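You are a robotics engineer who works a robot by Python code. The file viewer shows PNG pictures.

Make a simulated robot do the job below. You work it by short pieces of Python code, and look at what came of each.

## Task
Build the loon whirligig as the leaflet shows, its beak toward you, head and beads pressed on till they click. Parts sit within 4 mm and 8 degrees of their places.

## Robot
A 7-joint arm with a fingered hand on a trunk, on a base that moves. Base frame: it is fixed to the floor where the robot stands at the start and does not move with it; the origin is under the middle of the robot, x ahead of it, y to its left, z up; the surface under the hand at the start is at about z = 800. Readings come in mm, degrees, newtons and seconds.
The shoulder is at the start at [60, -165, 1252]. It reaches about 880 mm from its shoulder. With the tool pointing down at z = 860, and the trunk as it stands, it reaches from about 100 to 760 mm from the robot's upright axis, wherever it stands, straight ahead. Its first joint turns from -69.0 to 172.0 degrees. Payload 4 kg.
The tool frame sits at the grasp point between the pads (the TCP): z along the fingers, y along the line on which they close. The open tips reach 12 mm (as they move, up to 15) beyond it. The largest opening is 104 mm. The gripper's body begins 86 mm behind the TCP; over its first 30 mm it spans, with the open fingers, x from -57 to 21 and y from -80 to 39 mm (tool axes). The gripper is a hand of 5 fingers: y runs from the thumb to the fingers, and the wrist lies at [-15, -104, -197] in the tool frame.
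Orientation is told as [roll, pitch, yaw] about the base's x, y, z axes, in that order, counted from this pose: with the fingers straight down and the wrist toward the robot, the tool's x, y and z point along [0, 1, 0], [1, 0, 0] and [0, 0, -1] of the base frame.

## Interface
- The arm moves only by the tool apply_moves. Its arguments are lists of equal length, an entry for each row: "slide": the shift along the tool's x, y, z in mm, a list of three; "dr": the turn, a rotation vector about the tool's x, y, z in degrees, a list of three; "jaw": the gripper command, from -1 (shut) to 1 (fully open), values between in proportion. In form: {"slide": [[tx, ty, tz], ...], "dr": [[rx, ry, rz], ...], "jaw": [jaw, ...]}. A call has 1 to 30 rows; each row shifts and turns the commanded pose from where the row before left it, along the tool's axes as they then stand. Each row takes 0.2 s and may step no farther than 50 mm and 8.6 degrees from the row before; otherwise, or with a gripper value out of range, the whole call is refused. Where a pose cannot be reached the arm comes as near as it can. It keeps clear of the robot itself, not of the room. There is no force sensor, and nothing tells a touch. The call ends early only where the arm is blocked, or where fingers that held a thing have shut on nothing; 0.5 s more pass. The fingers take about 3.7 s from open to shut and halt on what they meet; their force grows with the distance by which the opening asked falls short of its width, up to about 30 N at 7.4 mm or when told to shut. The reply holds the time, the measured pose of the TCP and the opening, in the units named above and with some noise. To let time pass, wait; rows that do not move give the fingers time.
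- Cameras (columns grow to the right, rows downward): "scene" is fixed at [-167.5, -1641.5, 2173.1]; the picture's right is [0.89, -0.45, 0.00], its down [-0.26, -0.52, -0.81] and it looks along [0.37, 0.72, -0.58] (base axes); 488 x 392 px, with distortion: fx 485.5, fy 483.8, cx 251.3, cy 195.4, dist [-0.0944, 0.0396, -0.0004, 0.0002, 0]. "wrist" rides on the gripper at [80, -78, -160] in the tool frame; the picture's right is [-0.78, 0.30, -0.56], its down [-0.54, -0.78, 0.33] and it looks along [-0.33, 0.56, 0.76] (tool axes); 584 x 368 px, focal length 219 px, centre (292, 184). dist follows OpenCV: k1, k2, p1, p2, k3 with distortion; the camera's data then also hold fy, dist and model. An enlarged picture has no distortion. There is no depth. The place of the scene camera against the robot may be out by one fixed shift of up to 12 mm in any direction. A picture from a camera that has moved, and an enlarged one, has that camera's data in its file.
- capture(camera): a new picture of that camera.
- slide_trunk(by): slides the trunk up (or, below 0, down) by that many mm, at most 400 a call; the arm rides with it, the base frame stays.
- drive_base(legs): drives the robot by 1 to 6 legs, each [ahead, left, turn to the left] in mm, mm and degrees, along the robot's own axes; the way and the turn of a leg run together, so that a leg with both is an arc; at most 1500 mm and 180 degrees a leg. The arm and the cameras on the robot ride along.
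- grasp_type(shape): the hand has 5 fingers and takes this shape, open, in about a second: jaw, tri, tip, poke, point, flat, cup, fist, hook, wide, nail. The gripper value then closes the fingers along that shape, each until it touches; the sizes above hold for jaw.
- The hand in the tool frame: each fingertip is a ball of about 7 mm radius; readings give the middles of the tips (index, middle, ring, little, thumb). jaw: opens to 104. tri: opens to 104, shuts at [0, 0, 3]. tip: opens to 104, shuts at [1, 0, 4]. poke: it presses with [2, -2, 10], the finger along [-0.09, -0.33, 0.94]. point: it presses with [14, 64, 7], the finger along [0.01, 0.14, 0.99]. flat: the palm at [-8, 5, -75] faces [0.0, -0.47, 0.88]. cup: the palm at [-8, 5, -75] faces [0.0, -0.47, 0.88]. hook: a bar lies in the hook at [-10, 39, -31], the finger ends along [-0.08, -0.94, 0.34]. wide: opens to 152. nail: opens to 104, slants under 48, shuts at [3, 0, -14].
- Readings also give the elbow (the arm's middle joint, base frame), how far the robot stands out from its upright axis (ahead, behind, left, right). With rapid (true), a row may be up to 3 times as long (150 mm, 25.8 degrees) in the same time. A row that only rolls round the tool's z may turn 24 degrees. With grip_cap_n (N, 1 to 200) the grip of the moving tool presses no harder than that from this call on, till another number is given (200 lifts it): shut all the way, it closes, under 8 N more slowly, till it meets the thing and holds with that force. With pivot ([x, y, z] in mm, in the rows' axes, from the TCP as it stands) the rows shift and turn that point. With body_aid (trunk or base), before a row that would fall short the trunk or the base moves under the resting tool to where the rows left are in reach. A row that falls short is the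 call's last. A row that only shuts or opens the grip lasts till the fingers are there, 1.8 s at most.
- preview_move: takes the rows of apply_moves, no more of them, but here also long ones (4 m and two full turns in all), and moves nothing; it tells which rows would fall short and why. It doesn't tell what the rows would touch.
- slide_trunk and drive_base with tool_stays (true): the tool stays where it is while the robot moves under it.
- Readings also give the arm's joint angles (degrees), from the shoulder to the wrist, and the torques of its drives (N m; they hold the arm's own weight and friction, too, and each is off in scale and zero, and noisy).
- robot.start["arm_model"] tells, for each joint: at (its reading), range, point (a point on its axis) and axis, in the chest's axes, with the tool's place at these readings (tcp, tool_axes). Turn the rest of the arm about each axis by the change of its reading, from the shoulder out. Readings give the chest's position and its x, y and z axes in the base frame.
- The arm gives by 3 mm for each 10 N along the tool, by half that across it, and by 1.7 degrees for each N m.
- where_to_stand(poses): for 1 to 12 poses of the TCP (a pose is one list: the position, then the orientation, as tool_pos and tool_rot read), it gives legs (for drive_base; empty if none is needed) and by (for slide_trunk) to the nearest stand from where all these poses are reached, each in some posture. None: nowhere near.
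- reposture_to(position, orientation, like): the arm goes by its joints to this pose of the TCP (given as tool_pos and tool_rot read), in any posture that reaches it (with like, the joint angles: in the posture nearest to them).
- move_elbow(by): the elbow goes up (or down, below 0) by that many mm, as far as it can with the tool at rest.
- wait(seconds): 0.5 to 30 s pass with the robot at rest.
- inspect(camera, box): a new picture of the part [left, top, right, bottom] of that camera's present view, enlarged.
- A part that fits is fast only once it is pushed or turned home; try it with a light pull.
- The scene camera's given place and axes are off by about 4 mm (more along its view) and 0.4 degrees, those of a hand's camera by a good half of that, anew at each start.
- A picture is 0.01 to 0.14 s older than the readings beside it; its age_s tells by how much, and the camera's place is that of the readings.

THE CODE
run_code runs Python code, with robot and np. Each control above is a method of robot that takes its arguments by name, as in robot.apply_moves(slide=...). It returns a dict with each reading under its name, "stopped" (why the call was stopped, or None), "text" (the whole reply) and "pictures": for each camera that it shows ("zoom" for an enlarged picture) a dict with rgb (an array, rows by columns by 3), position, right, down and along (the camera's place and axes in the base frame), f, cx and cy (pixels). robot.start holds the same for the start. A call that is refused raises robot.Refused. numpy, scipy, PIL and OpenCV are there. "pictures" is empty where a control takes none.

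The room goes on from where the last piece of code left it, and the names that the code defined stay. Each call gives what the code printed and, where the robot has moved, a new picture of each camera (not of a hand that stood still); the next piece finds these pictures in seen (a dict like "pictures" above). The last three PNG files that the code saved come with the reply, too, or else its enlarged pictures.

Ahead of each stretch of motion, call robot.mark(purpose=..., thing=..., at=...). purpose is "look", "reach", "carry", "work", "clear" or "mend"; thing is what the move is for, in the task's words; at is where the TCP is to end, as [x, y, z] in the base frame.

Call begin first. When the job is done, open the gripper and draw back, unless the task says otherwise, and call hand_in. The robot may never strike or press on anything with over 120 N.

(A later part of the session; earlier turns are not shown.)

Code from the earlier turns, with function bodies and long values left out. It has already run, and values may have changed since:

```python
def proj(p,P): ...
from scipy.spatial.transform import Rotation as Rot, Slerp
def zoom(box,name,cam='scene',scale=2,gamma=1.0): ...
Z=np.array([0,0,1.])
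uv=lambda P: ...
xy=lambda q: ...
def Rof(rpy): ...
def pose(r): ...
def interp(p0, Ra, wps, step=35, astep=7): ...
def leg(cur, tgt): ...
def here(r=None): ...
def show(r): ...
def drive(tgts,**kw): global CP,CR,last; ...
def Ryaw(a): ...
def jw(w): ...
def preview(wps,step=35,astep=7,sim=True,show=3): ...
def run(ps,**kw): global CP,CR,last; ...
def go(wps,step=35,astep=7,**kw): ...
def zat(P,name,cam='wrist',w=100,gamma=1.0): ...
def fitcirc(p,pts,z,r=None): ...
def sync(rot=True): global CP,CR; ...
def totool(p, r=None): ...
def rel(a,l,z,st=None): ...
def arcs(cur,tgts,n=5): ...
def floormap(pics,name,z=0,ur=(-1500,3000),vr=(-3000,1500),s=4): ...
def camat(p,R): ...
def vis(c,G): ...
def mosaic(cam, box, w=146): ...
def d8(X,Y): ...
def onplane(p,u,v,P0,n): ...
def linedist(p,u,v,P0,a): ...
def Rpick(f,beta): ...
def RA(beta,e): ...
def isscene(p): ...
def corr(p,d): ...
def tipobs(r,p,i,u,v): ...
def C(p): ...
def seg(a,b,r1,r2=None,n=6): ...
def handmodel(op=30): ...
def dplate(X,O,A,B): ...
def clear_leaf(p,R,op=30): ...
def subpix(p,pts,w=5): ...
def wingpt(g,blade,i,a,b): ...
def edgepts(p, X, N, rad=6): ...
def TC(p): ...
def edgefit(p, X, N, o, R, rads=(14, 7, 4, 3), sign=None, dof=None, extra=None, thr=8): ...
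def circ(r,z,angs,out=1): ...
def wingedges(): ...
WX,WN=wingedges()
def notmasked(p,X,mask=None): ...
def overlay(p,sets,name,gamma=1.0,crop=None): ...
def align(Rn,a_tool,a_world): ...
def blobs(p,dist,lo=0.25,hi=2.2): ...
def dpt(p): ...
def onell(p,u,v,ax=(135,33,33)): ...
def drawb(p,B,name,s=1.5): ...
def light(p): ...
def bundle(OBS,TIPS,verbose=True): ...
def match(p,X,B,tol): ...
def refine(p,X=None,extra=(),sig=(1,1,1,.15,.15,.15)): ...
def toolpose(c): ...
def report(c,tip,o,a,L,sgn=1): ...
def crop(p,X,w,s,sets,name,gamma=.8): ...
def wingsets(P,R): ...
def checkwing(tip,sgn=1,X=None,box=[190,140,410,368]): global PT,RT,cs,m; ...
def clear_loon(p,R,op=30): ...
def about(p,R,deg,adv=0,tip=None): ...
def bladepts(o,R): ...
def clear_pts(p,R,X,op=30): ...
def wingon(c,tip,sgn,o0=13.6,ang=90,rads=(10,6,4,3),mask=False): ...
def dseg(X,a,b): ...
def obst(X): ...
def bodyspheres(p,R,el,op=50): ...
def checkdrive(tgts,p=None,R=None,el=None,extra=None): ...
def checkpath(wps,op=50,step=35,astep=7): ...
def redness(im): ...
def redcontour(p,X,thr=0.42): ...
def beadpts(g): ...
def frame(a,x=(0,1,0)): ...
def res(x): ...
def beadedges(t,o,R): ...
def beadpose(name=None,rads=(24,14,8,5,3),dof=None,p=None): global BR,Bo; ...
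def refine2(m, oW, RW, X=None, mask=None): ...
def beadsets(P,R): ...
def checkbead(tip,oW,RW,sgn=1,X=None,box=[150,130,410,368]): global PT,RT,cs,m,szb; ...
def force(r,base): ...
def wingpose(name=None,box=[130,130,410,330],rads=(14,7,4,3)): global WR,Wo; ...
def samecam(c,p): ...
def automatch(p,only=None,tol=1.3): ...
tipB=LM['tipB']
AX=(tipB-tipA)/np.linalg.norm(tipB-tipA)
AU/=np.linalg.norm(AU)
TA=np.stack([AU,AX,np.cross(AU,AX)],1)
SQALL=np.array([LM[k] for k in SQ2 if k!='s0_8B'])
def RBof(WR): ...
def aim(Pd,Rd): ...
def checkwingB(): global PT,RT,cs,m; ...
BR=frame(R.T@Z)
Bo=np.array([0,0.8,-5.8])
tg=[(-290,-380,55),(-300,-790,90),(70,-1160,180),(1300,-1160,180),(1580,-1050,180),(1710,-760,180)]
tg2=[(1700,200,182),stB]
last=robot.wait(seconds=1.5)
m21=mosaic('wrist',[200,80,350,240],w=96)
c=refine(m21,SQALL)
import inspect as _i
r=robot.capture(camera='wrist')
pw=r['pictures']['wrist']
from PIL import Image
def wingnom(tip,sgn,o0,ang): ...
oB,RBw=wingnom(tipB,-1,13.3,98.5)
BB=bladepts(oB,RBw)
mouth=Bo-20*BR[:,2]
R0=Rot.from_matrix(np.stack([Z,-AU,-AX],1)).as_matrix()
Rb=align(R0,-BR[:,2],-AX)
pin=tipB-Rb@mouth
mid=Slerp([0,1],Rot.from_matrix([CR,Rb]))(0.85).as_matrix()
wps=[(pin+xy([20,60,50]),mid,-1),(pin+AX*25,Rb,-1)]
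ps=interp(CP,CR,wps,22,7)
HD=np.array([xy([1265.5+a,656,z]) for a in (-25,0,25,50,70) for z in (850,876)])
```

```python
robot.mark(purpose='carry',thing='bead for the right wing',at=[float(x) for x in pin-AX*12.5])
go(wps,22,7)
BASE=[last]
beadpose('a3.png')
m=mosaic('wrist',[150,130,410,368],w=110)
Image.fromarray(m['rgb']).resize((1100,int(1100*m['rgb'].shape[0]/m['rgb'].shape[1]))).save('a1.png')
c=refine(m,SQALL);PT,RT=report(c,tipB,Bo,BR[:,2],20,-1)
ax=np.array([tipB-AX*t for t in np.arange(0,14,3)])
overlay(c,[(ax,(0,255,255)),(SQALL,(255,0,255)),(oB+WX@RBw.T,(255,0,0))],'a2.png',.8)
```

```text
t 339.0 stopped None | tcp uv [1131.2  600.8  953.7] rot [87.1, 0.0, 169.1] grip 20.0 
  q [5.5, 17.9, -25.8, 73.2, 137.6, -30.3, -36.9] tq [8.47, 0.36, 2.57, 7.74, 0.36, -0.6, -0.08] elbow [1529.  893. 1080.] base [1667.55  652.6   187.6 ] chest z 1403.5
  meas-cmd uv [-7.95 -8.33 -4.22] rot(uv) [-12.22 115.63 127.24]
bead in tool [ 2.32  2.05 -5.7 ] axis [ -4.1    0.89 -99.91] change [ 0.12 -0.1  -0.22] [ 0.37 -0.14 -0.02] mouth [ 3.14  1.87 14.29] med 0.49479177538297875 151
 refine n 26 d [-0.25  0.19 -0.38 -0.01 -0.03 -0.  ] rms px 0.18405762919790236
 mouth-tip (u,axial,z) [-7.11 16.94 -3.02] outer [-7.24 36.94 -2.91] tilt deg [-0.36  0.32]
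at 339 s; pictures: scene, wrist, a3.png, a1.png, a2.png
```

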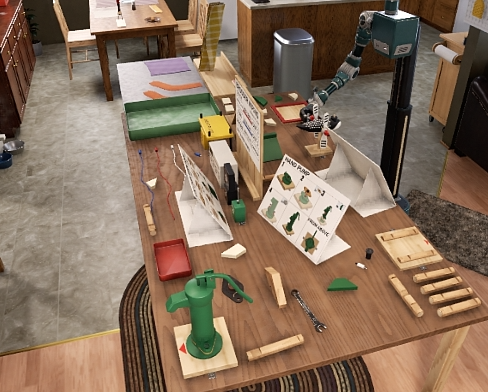

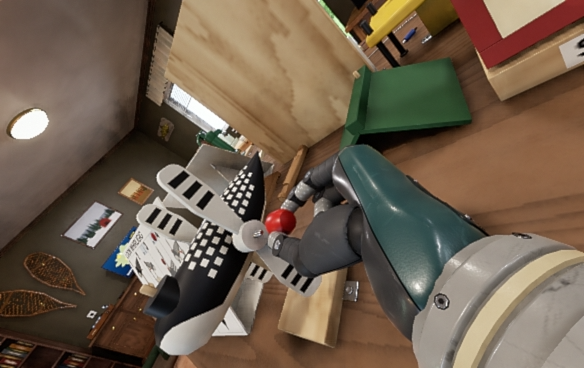

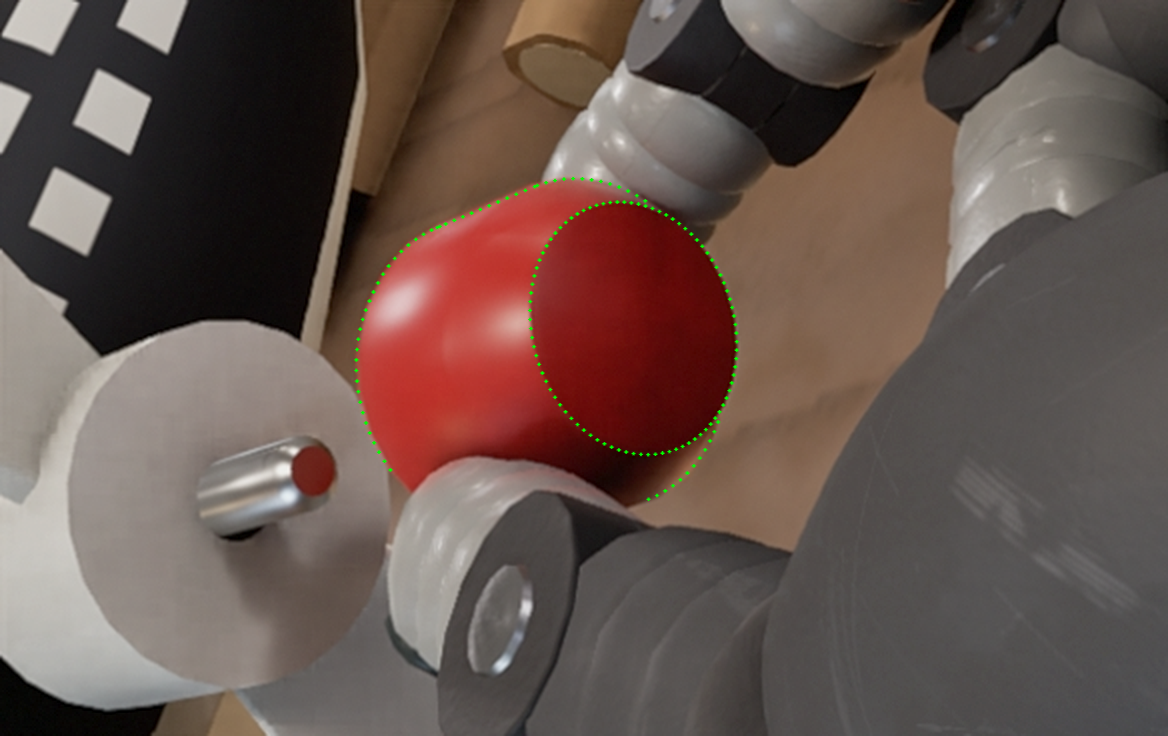

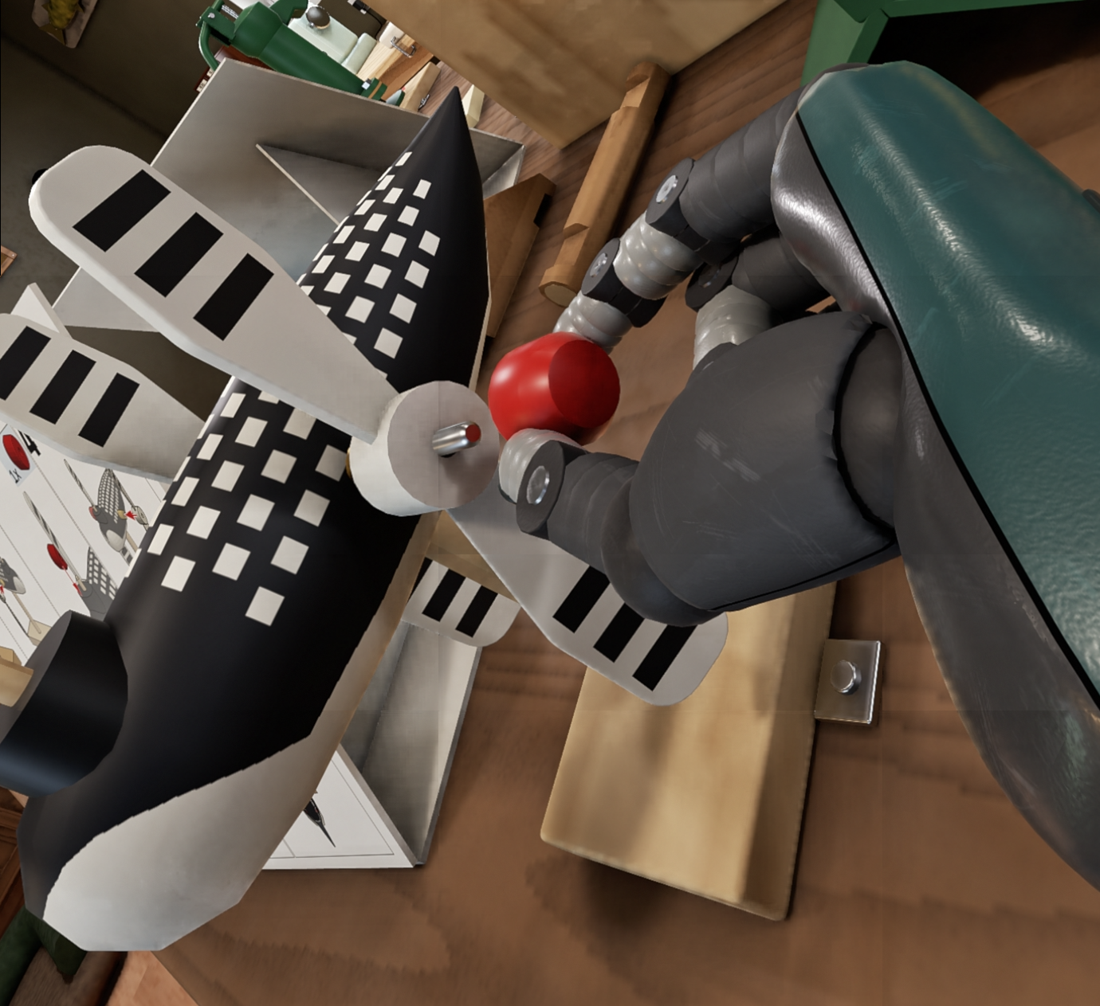

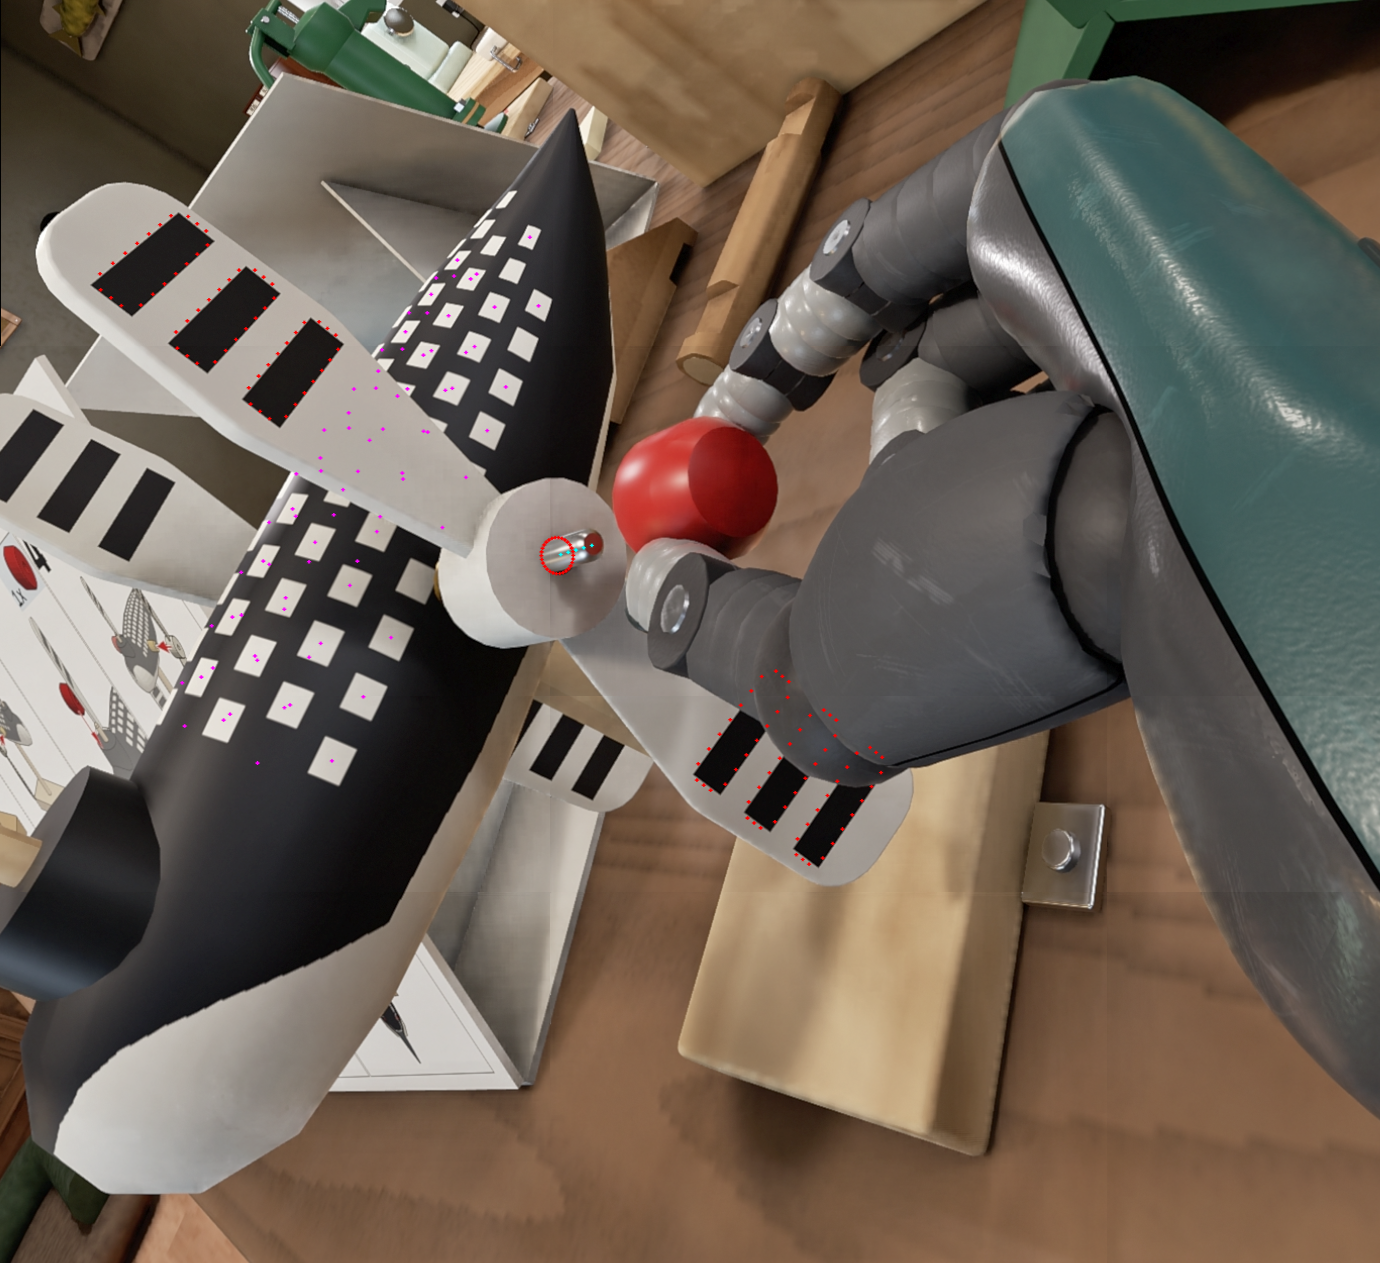

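```python
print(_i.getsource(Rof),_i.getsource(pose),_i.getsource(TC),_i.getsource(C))
RbN=R0.copy();R0=np.array([[0,1,0],[1,0,0],[0,0,-1.]])
p,R=pose(last);print(uv(Rot.from_matrix(R@CR.T).as_rotvec(degrees=True)))
c=refine(m,SQALL);PT,RT=report(c,tipB,Bo,BR[:,2],20,-1)
oB,RBw=wingon(c,tipB,-1,ang=98.5,mask=True);BB=bladepts(oB,RBw)
zt=zoom([236,194,332,254],None,'wrist');ct=samecam(c,zt) if 'samecam' in globals() else None
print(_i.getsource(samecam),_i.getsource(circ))
```

```text
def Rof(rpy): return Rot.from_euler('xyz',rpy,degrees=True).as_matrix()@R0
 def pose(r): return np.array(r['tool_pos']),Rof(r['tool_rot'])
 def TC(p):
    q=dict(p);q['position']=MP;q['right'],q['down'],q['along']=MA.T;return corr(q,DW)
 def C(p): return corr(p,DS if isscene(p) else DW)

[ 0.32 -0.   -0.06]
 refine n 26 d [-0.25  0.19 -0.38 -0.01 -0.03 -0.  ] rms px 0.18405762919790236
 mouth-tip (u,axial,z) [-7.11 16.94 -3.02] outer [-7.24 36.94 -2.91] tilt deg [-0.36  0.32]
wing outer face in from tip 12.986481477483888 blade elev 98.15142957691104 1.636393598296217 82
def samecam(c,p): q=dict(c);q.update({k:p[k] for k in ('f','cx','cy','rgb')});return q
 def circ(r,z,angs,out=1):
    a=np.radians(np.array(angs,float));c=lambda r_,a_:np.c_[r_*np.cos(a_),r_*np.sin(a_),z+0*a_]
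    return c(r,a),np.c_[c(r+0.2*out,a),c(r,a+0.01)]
at 339 s; pictures: 764_zoom.png
```

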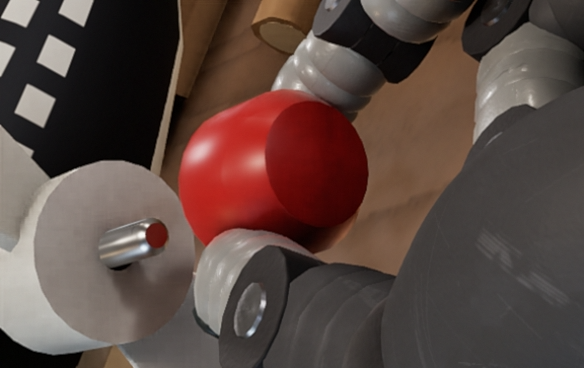

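```python
print(proj(ct,tipB),'seen',(312.5/2-.25,470/2-.25), 'px per mm',ct['f']/np.linalg.norm(ct['position']-tipB))
mouth=Bo-20*BR[:,2]
Rb=align(RbN,-BR[:,2],-AX);pin=tipB-Rb@mouth
p1,R1=aim(pin+AX*3,Rb)
go([(p1,R1,-1)],7,3)
BASE.append(last)
checkbead(tipB,oB,RBw,-1,SQALL)
```

```text
[[309.98 474.46]] seen (156.0, 234.75) px per mm 12.194418593178785
t 340.2 stopped None | tcp uv [1140.24  587.72  957.  ] rot [87.3, 0.0, 168.8] grip 20.0 
  q [4.7, 16.8, -26.4, 74.9, 136.5, -28.2, -36.9] tq [8.6, 0.15, 2.06, 7.71, 0.31, -0.61, -0.06] elbow [1531.  890. 1075.] base [1667.43  652.68  187.5 ] chest z 1404.1
  meas-cmd uv [-6.26 -7.52 -3.84] rot(uv) [ 0.44 -0.02  0.  ]
bead in tool [ 2.28  2.1  -5.61] axis [ -4.17   0.64 -99.91] change [-0.03  0.05  0.08] [-0.14  0.04  0.01] mouth [ 3.12  1.97 14.37] med 0.6218476040734041 154
 refine n 27 d [ 0.19 -0.27 -0.72  0.04 -0.15 -0.21] rms px 0.18102391951277577
 by wing stripes: shift [0.06 0.77 0.43] 0.2029924004344708 62
 mouth-tip (u,axial,z) [0.44 4.49 0.89] outer [ 0.46 24.49  0.95] tilt deg [0.06 0.17]
 mouth-tip (u,axial,z) [0.5  5.26 1.32] outer [ 0.52 25.26  1.38] tilt deg [0.06 0.17]
 refine n 27 d [ 0.31 -0.36  1.08  0.01 -0.01  0.02] rms px 0.12073697674065785
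at 340 s; pictures: scene, wrist, a3.png, a2.png, a1.png
```

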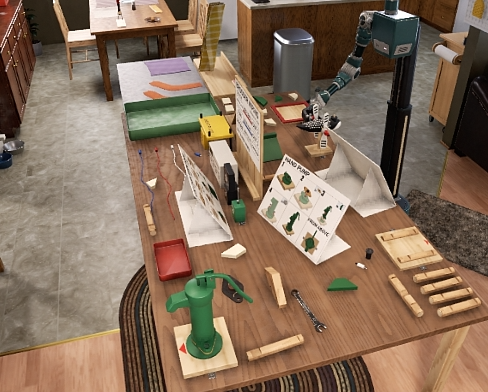

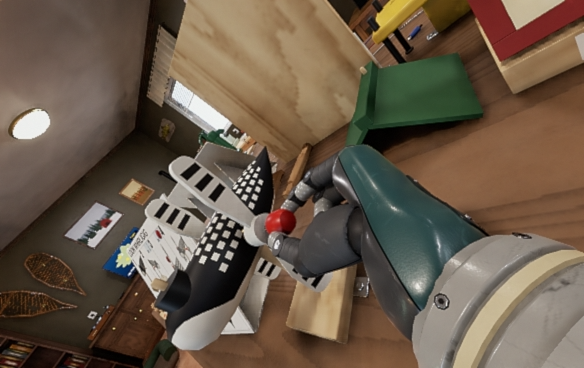

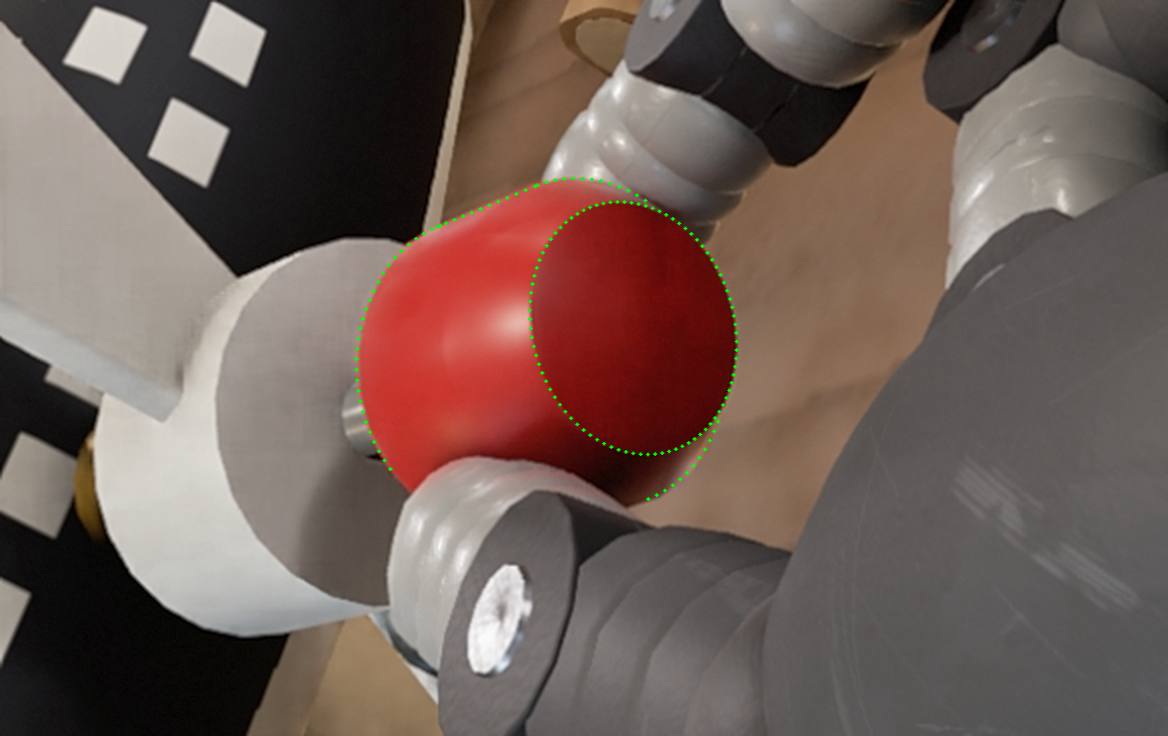

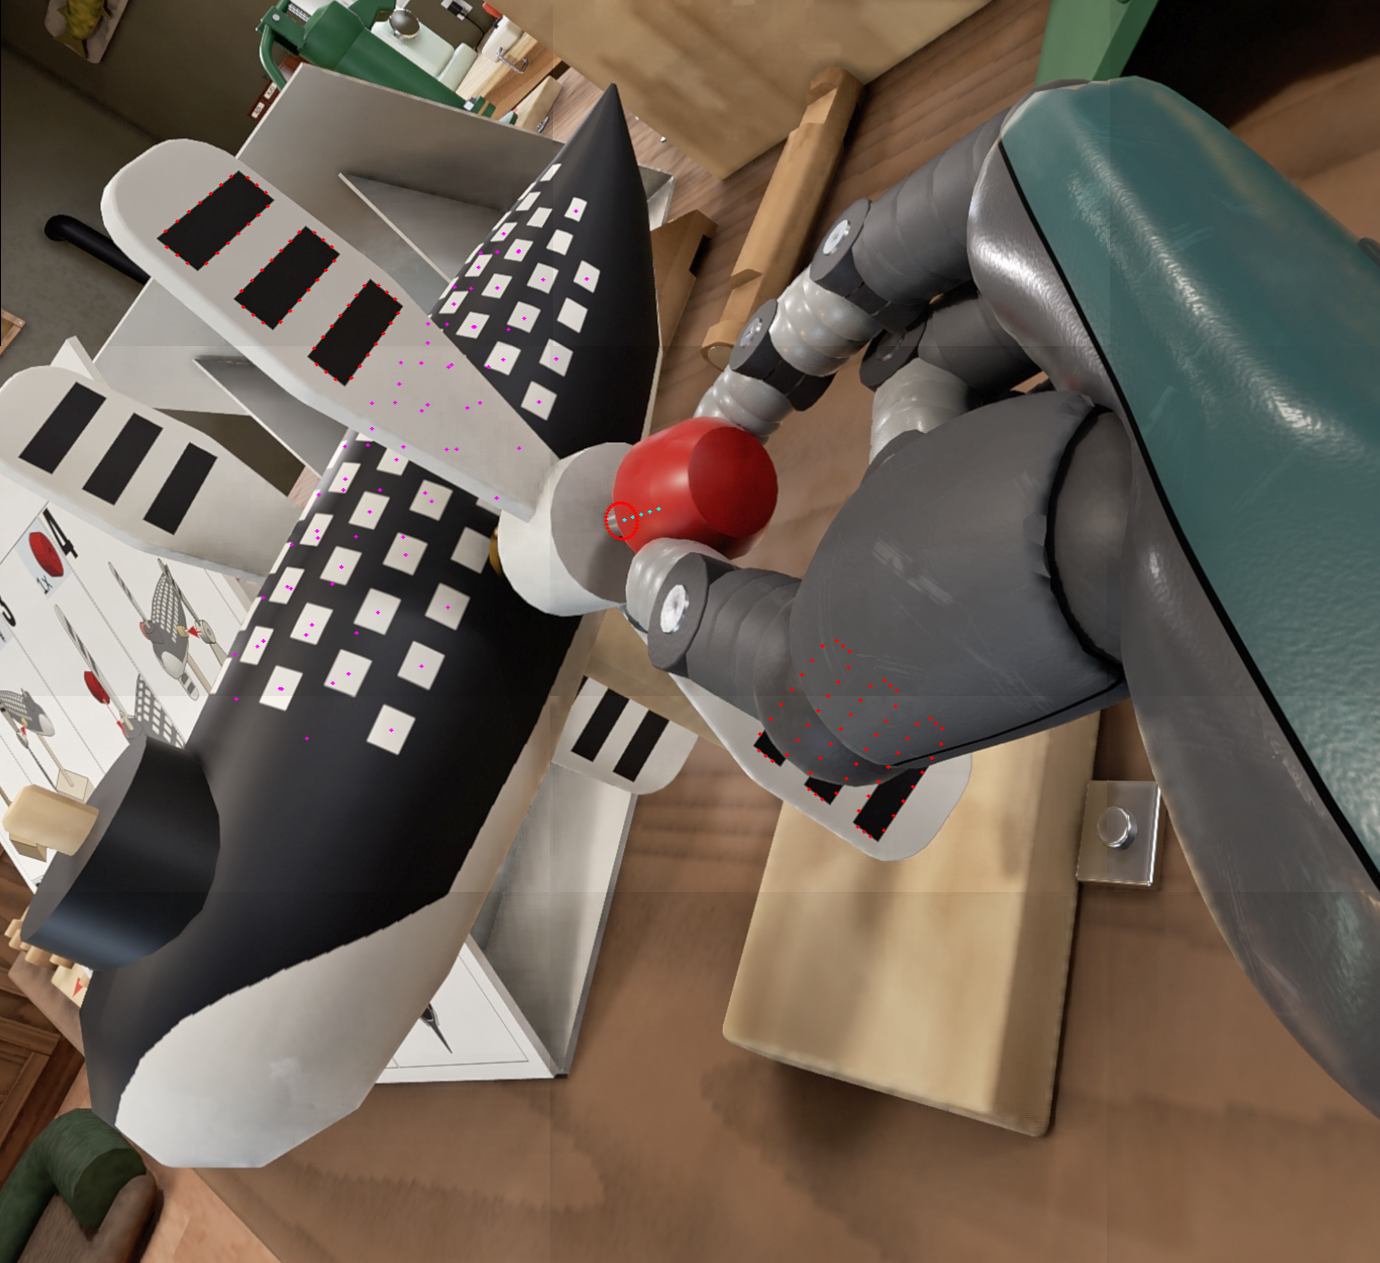

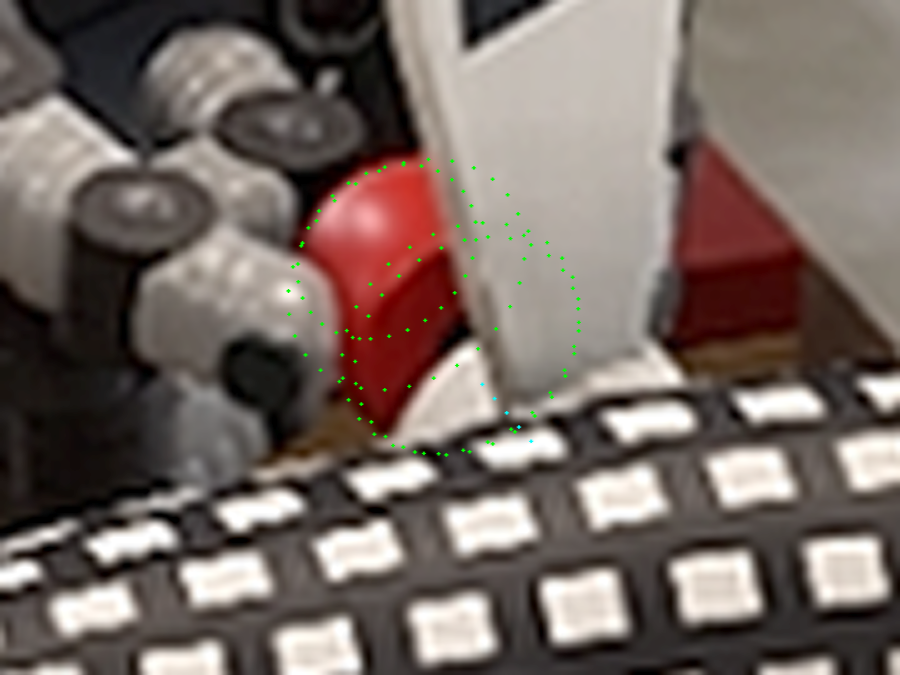

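```python
p0=CP-AU*0.7-Z*0.9
P_on0=p0-AX*4.6   # commanded pose with mouth at the tip
go([(P_on0+AX*1.5,CR,-1),(P_on0-AX*5,CR,-1)],2.5,3)
print('force',force(last,BASE))
checkbead(tipB,oB,RBw,-1,SQALL)
```

```text
t 341.6 stopped None | tcp uv [1137.95  576.76  954.8 ] rot [87.6, 0.0, 168.6] grip 20.0 
  q [5.2, 15.1, -26.4, 73.7, 136.1, -28.0, -37.5] tq [9.22, -0.17, 2.01, 7.43, 0.34, -0.62, -0.13] elbow [1531.  881. 1073.] base [1667.43  652.68  187.5 ] chest z 1404.1
  meas-cmd uv [-7.95 -8.88 -5.12] rot(uv) [ 0.14 -0.02 -0.2 ]
force [-0.43 -1.15 -0.29]
bead in tool [ 2.36  2.01 -5.79] axis [ -4.19   0.98 -99.91] change [ 0.07 -0.09 -0.17] [ 0.19  0.01 -0.01] mouth [ 3.19  1.81 14.2 ] med 0.4890561251269385 155
 refine n 27 d [ 0.47 -0.87 -1.48  0.07  0.01 -0.04] rms px 0.1769961741403857
 by wing stripes: shift [-0.04  0.43  0.49] 0.2275469604495967 65
 mouth-tip (u,axial,z) [-0.5  -5.29 -0.65] outer [-0.45 14.71 -0.69] tilt deg [ 0.13 -0.1 ]
 mouth-tip (u,axial,z) [-0.54 -4.85 -0.17] outer [-0.49 15.15 -0.2 ] tilt deg [ 0.13 -0.1 ]
 refine n 27 d [ 0.31 -0.36  1.07  0.01 -0.01  0.02] rms px 0.1200300197540732
at 342 s; pictures: scene, wrist, a3.png, a2.png, a1.png
```

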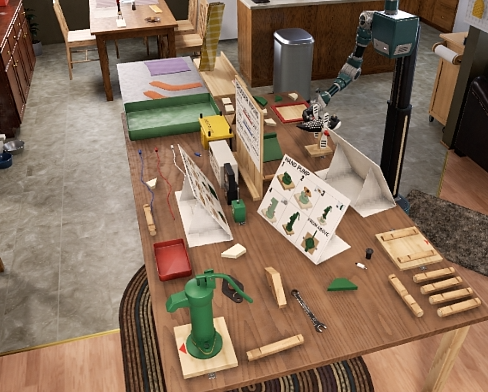

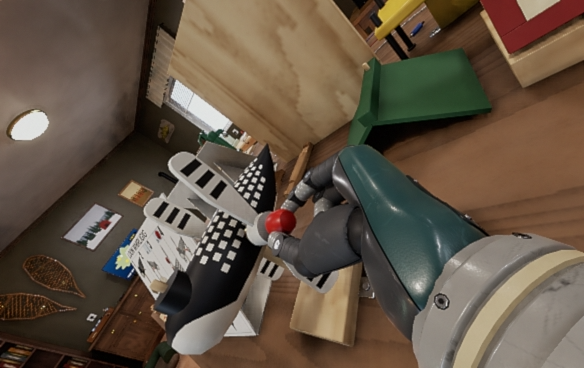

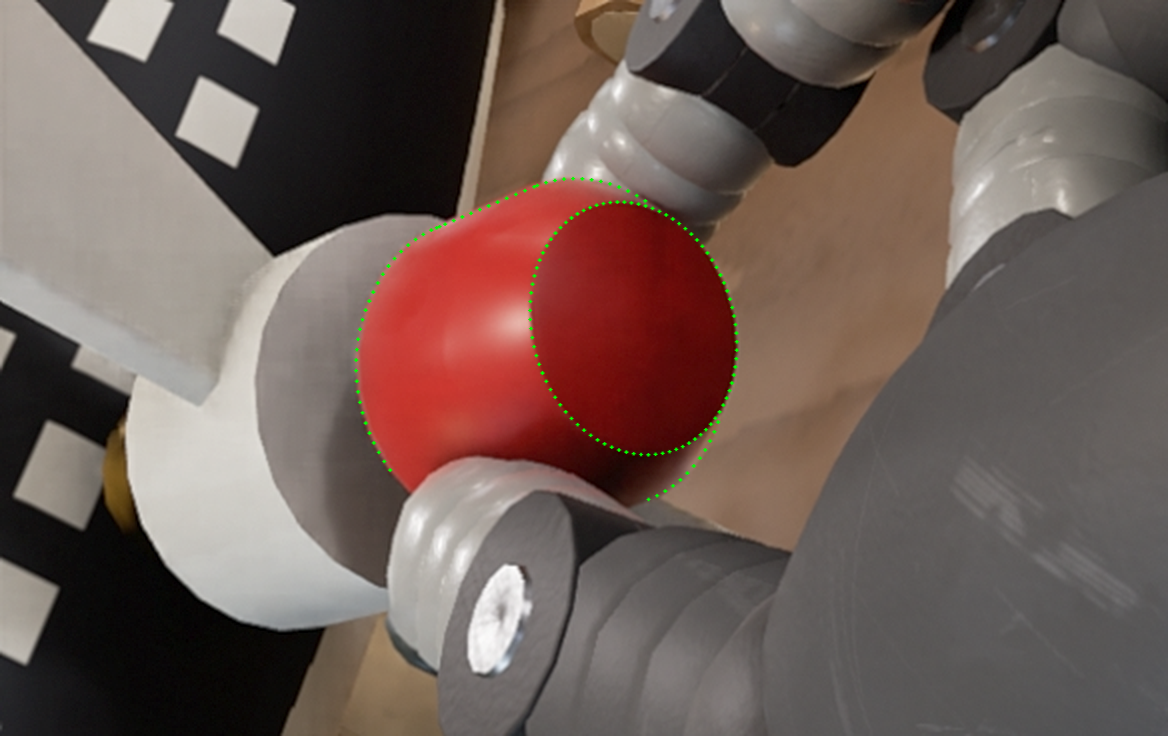

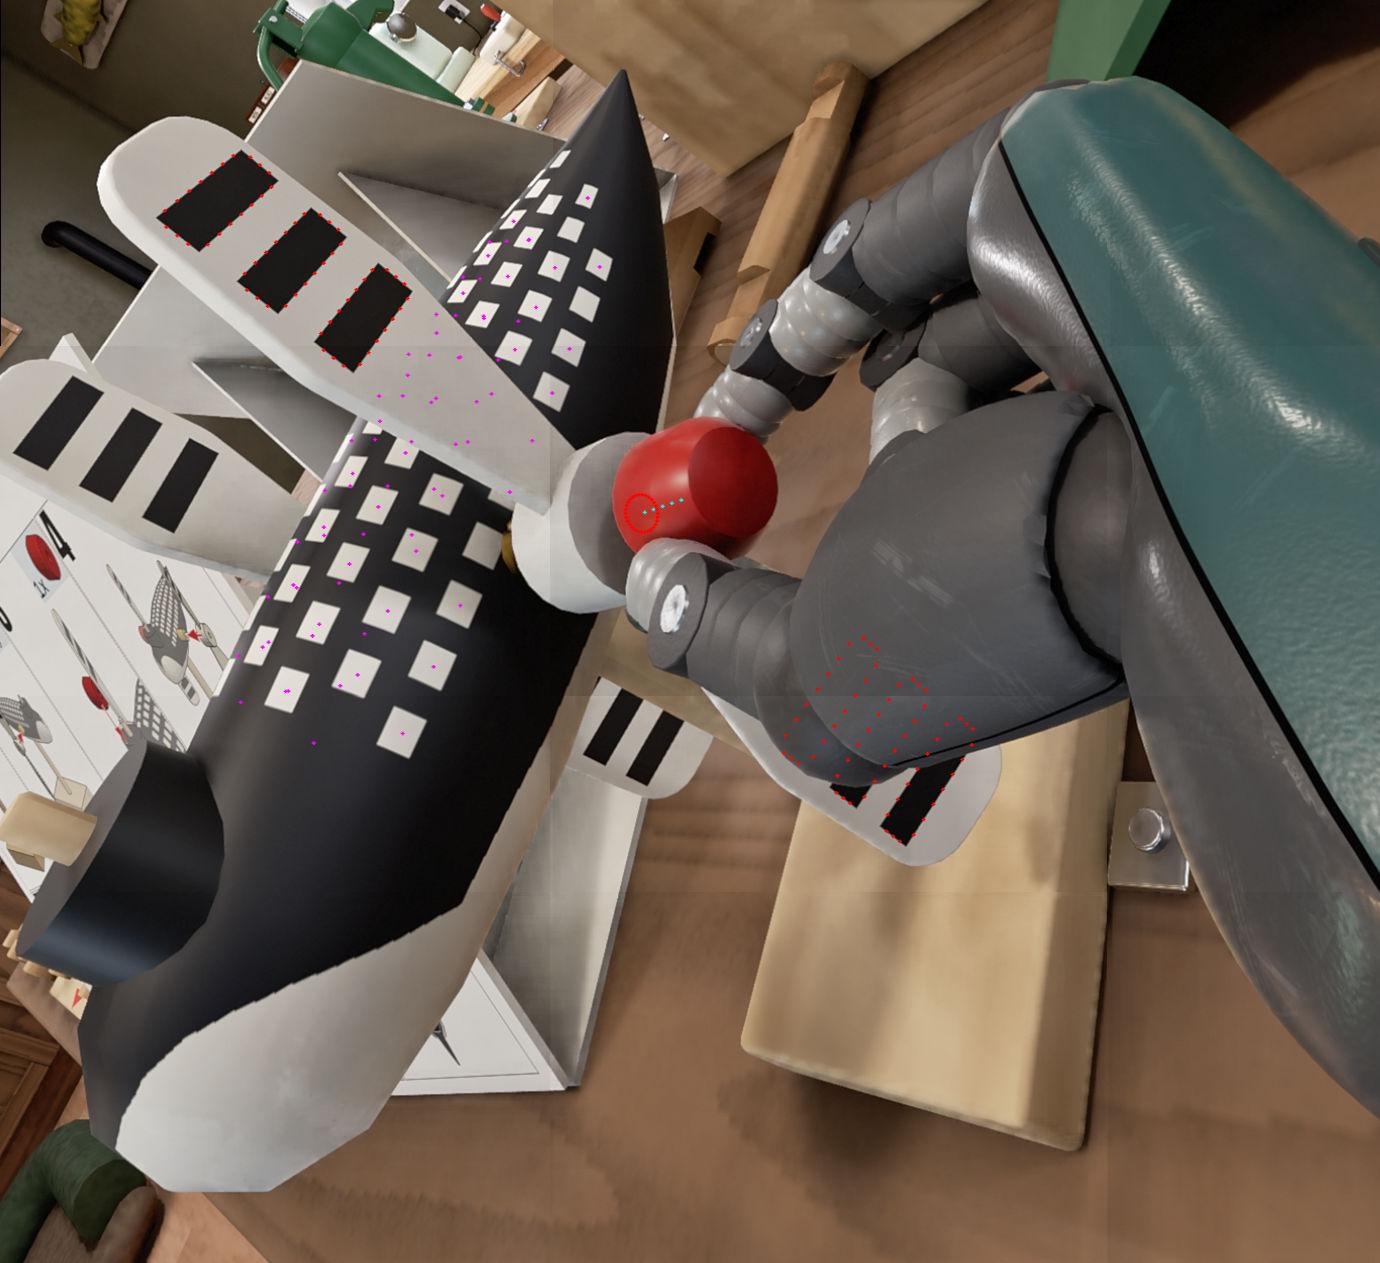

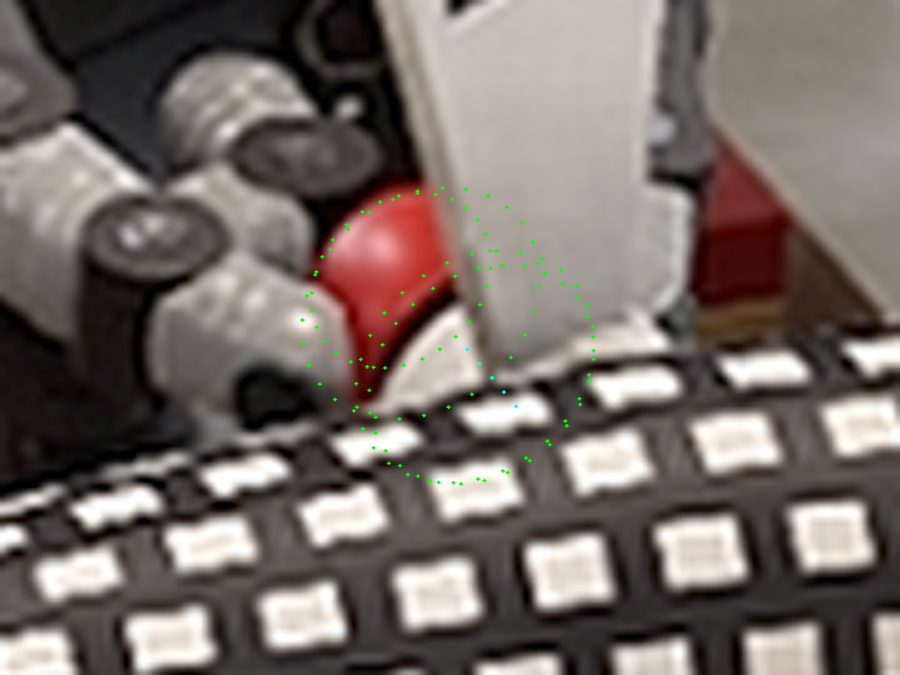

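```python
BASE.append(last)
robot.mark(purpose='work',thing='bead for the right wing',at=[float(x) for x in pin-AX*12.5])
P_on0=P_on0+Z*0.3+AU*0.2
go([(P_on0-AX*20,CR,-1)],2.2,3,grip_cap_n=30)
print('force',force(last,BASE))
checkbead(tipB,oB,RBw,-1,SQALL)
```

```text
t 343.3 stopped None | tcp uv [1138.85  570.21  956.6 ] rot [87.6, 0.0, 168.5] grip 17.7 
  q [6.0, 13.6, -27.0, 72.7, 135.1, -27.2, -37.6] tq [10.11, -4.14, -0.82, 7.52, -0.13, -0.61, -0.23] elbow [1527.  870. 1072.] base [1670.28  652.74  187.8 ] chest z 1403.4
  meas-cmd uv [-7.41 -0.43 -3.6 ] rot(uv) [ 0.14 -0.02 -0.3 ]
force [ -3.56 -10.96  -2.75]
bead in tool [ 1.53  2.1  -6.69] axis [ -4.68   0.59 -99.89] change [-0.82  0.1  -0.9 ] [-0.22  0.28  0.01] mouth [ 2.47  1.99 13.29] med 0.5279590718192181 151
 refine n 26 d [-0.12 -0.12 -2.1   0.01 -0.03  0.01] rms px 0.16762157184353008
 by wing stripes: shift [-0.1   0.28  0.4 ] 0.2553928431960307 68
 mouth-tip (u,axial,z) [ -0.91 -12.83  -0.5 ] outer [-0.75  7.17 -0.6 ] tilt deg [ 0.45 -0.28]
 mouth-tip (u,axial,z) [ -1.   -12.56  -0.1 ] outer [-0.84  7.44 -0.2 ] tilt deg [ 0.45 -0.28]
 refine n 27 d [ 0.31 -0.36  1.07  0.01 -0.01  0.02] rms px 0.1198304013919439
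at 343 s; pictures: scene, wrist, a3.png, a2.png, a1.png
```

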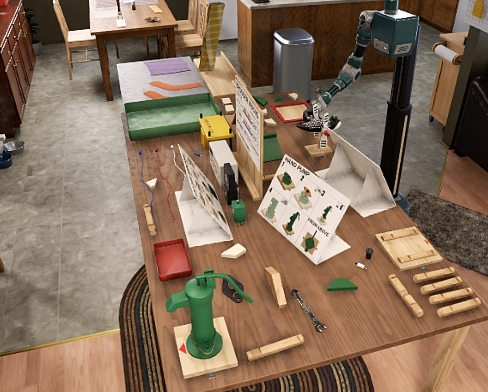

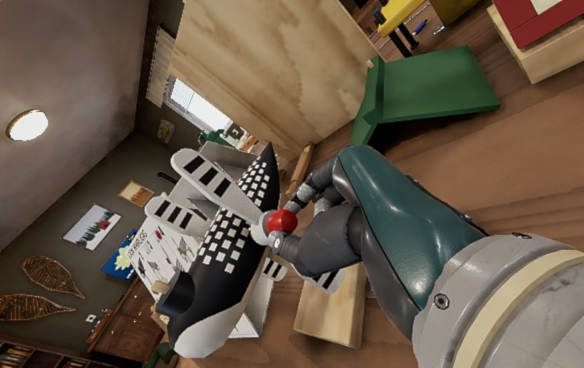

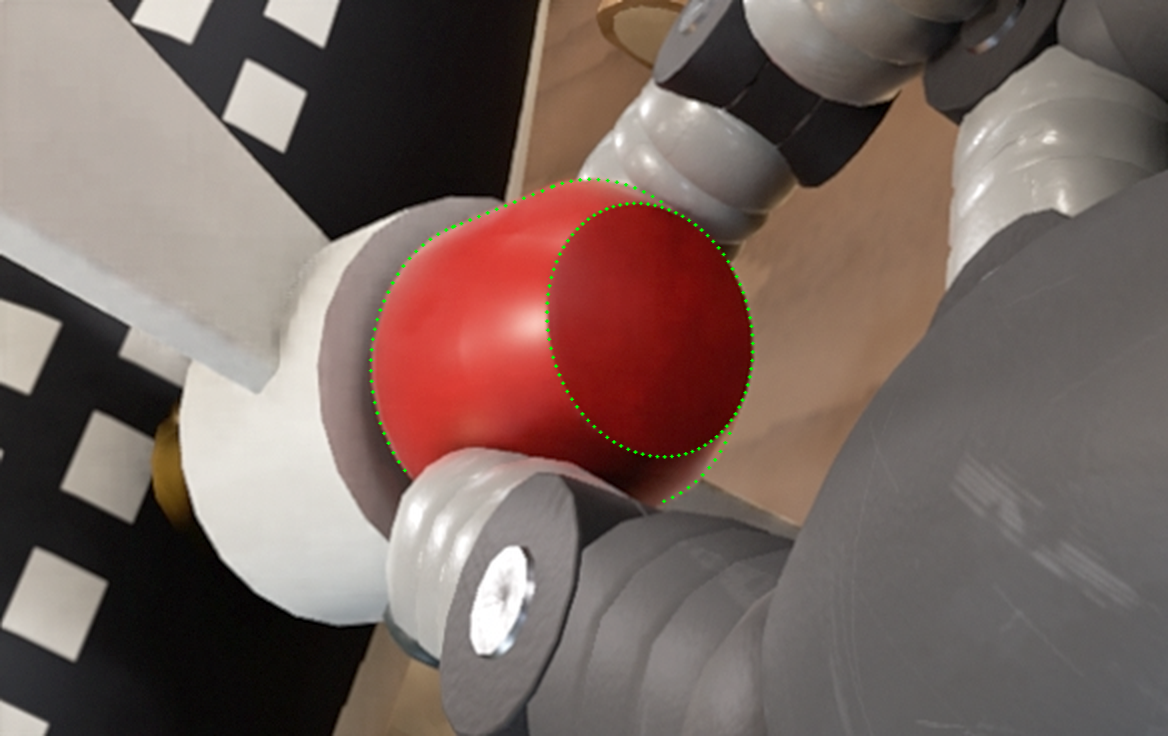

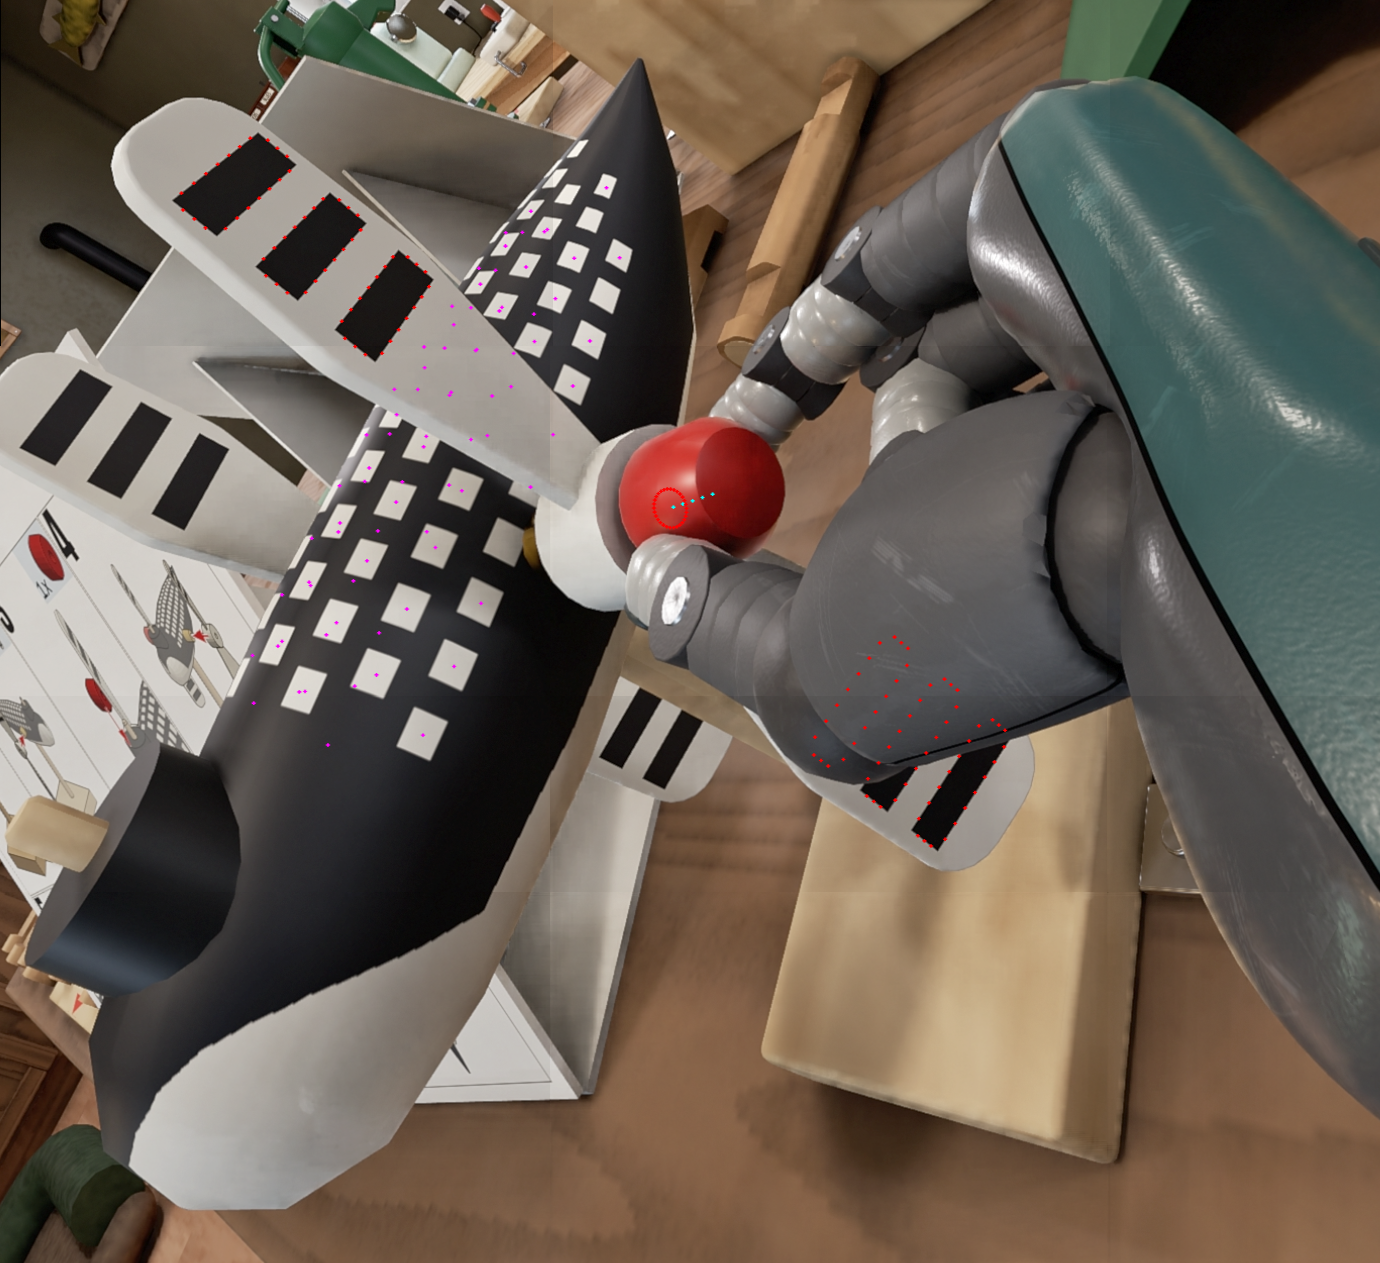

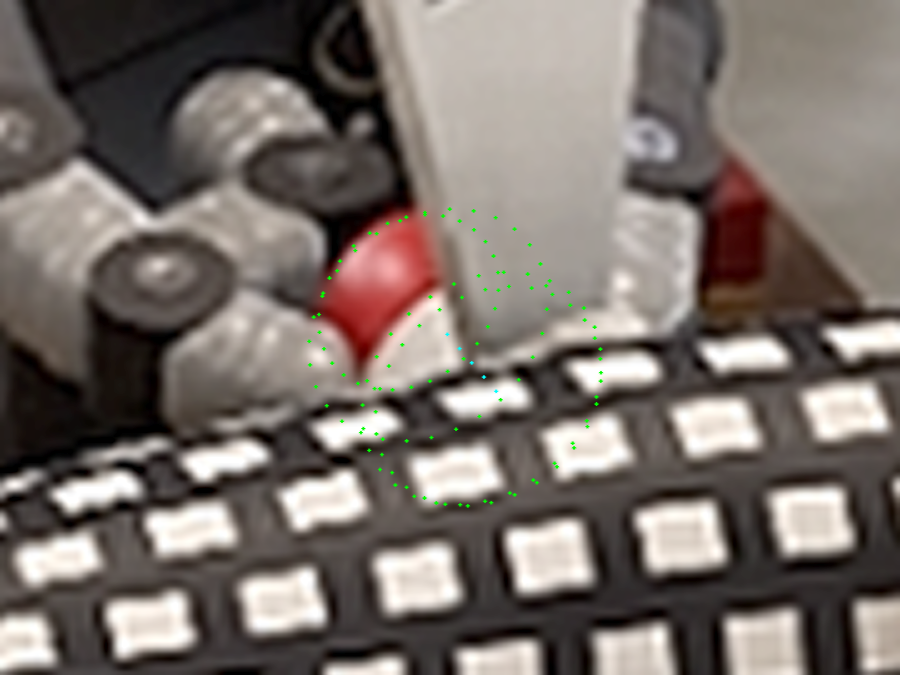

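```python
go([(P_on0-AX*8.3,CR,-1)],3,3)
print('force',force(last,BASE))
checkbead(tipB,oB,RBw,-1,SQALL)
```

```text
t 344.4 stopped None | tcp uv [1138.06  569.54  957.2 ] rot [87.6, 0.0, 168.8] grip 17.6 
  q [5.4, 14.6, -26.5, 73.6, 135.2, -27.8, -37.0] tq [7.25, 0.62, 2.87, 6.39, 0.23, -0.35, -0.17] elbow [1530.  877. 1073.] base [1671.14  652.5   187.9 ] chest z 1404.3
  meas-cmd uv [ -8.07 -12.79  -3.02] rot(uv) [ 0.14 -0.02  0.  ]
force [ 0.57  1.96 -1.55]
bead in tool [ 1.44  2.11 -6.17] axis [ -4.66  -0.09 -99.89] change [-0.09  0.    0.51] [-0.39 -0.01  0.02] mouth [ 2.37  2.13 13.81] med 0.4394205899995225 149
 refine n 27 d [ 0.51  0.23 -0.83 -0.03 -0.01 -0.06] rms px 0.17344963597380142
 by wing stripes: shift [-0.1   0.32  0.42] 0.24607808387500618 68
 mouth-tip (u,axial,z) [ -0.85 -12.78  -0.52] outer [-0.67  7.22 -0.59] tilt deg [ 0.51 -0.2 ]
 mouth-tip (u,axial,z) [ -0.95 -12.46  -0.11] outer [-0.77  7.54 -0.18] tilt deg [ 0.51 -0.2 ]
 refine n 27 d [ 0.31 -0.36  1.08  0.01 -0.01  0.02] rms px 0.12095330183529815
at 344 s; pictures: scene, wrist, a3.png, a2.png, a1.png
```

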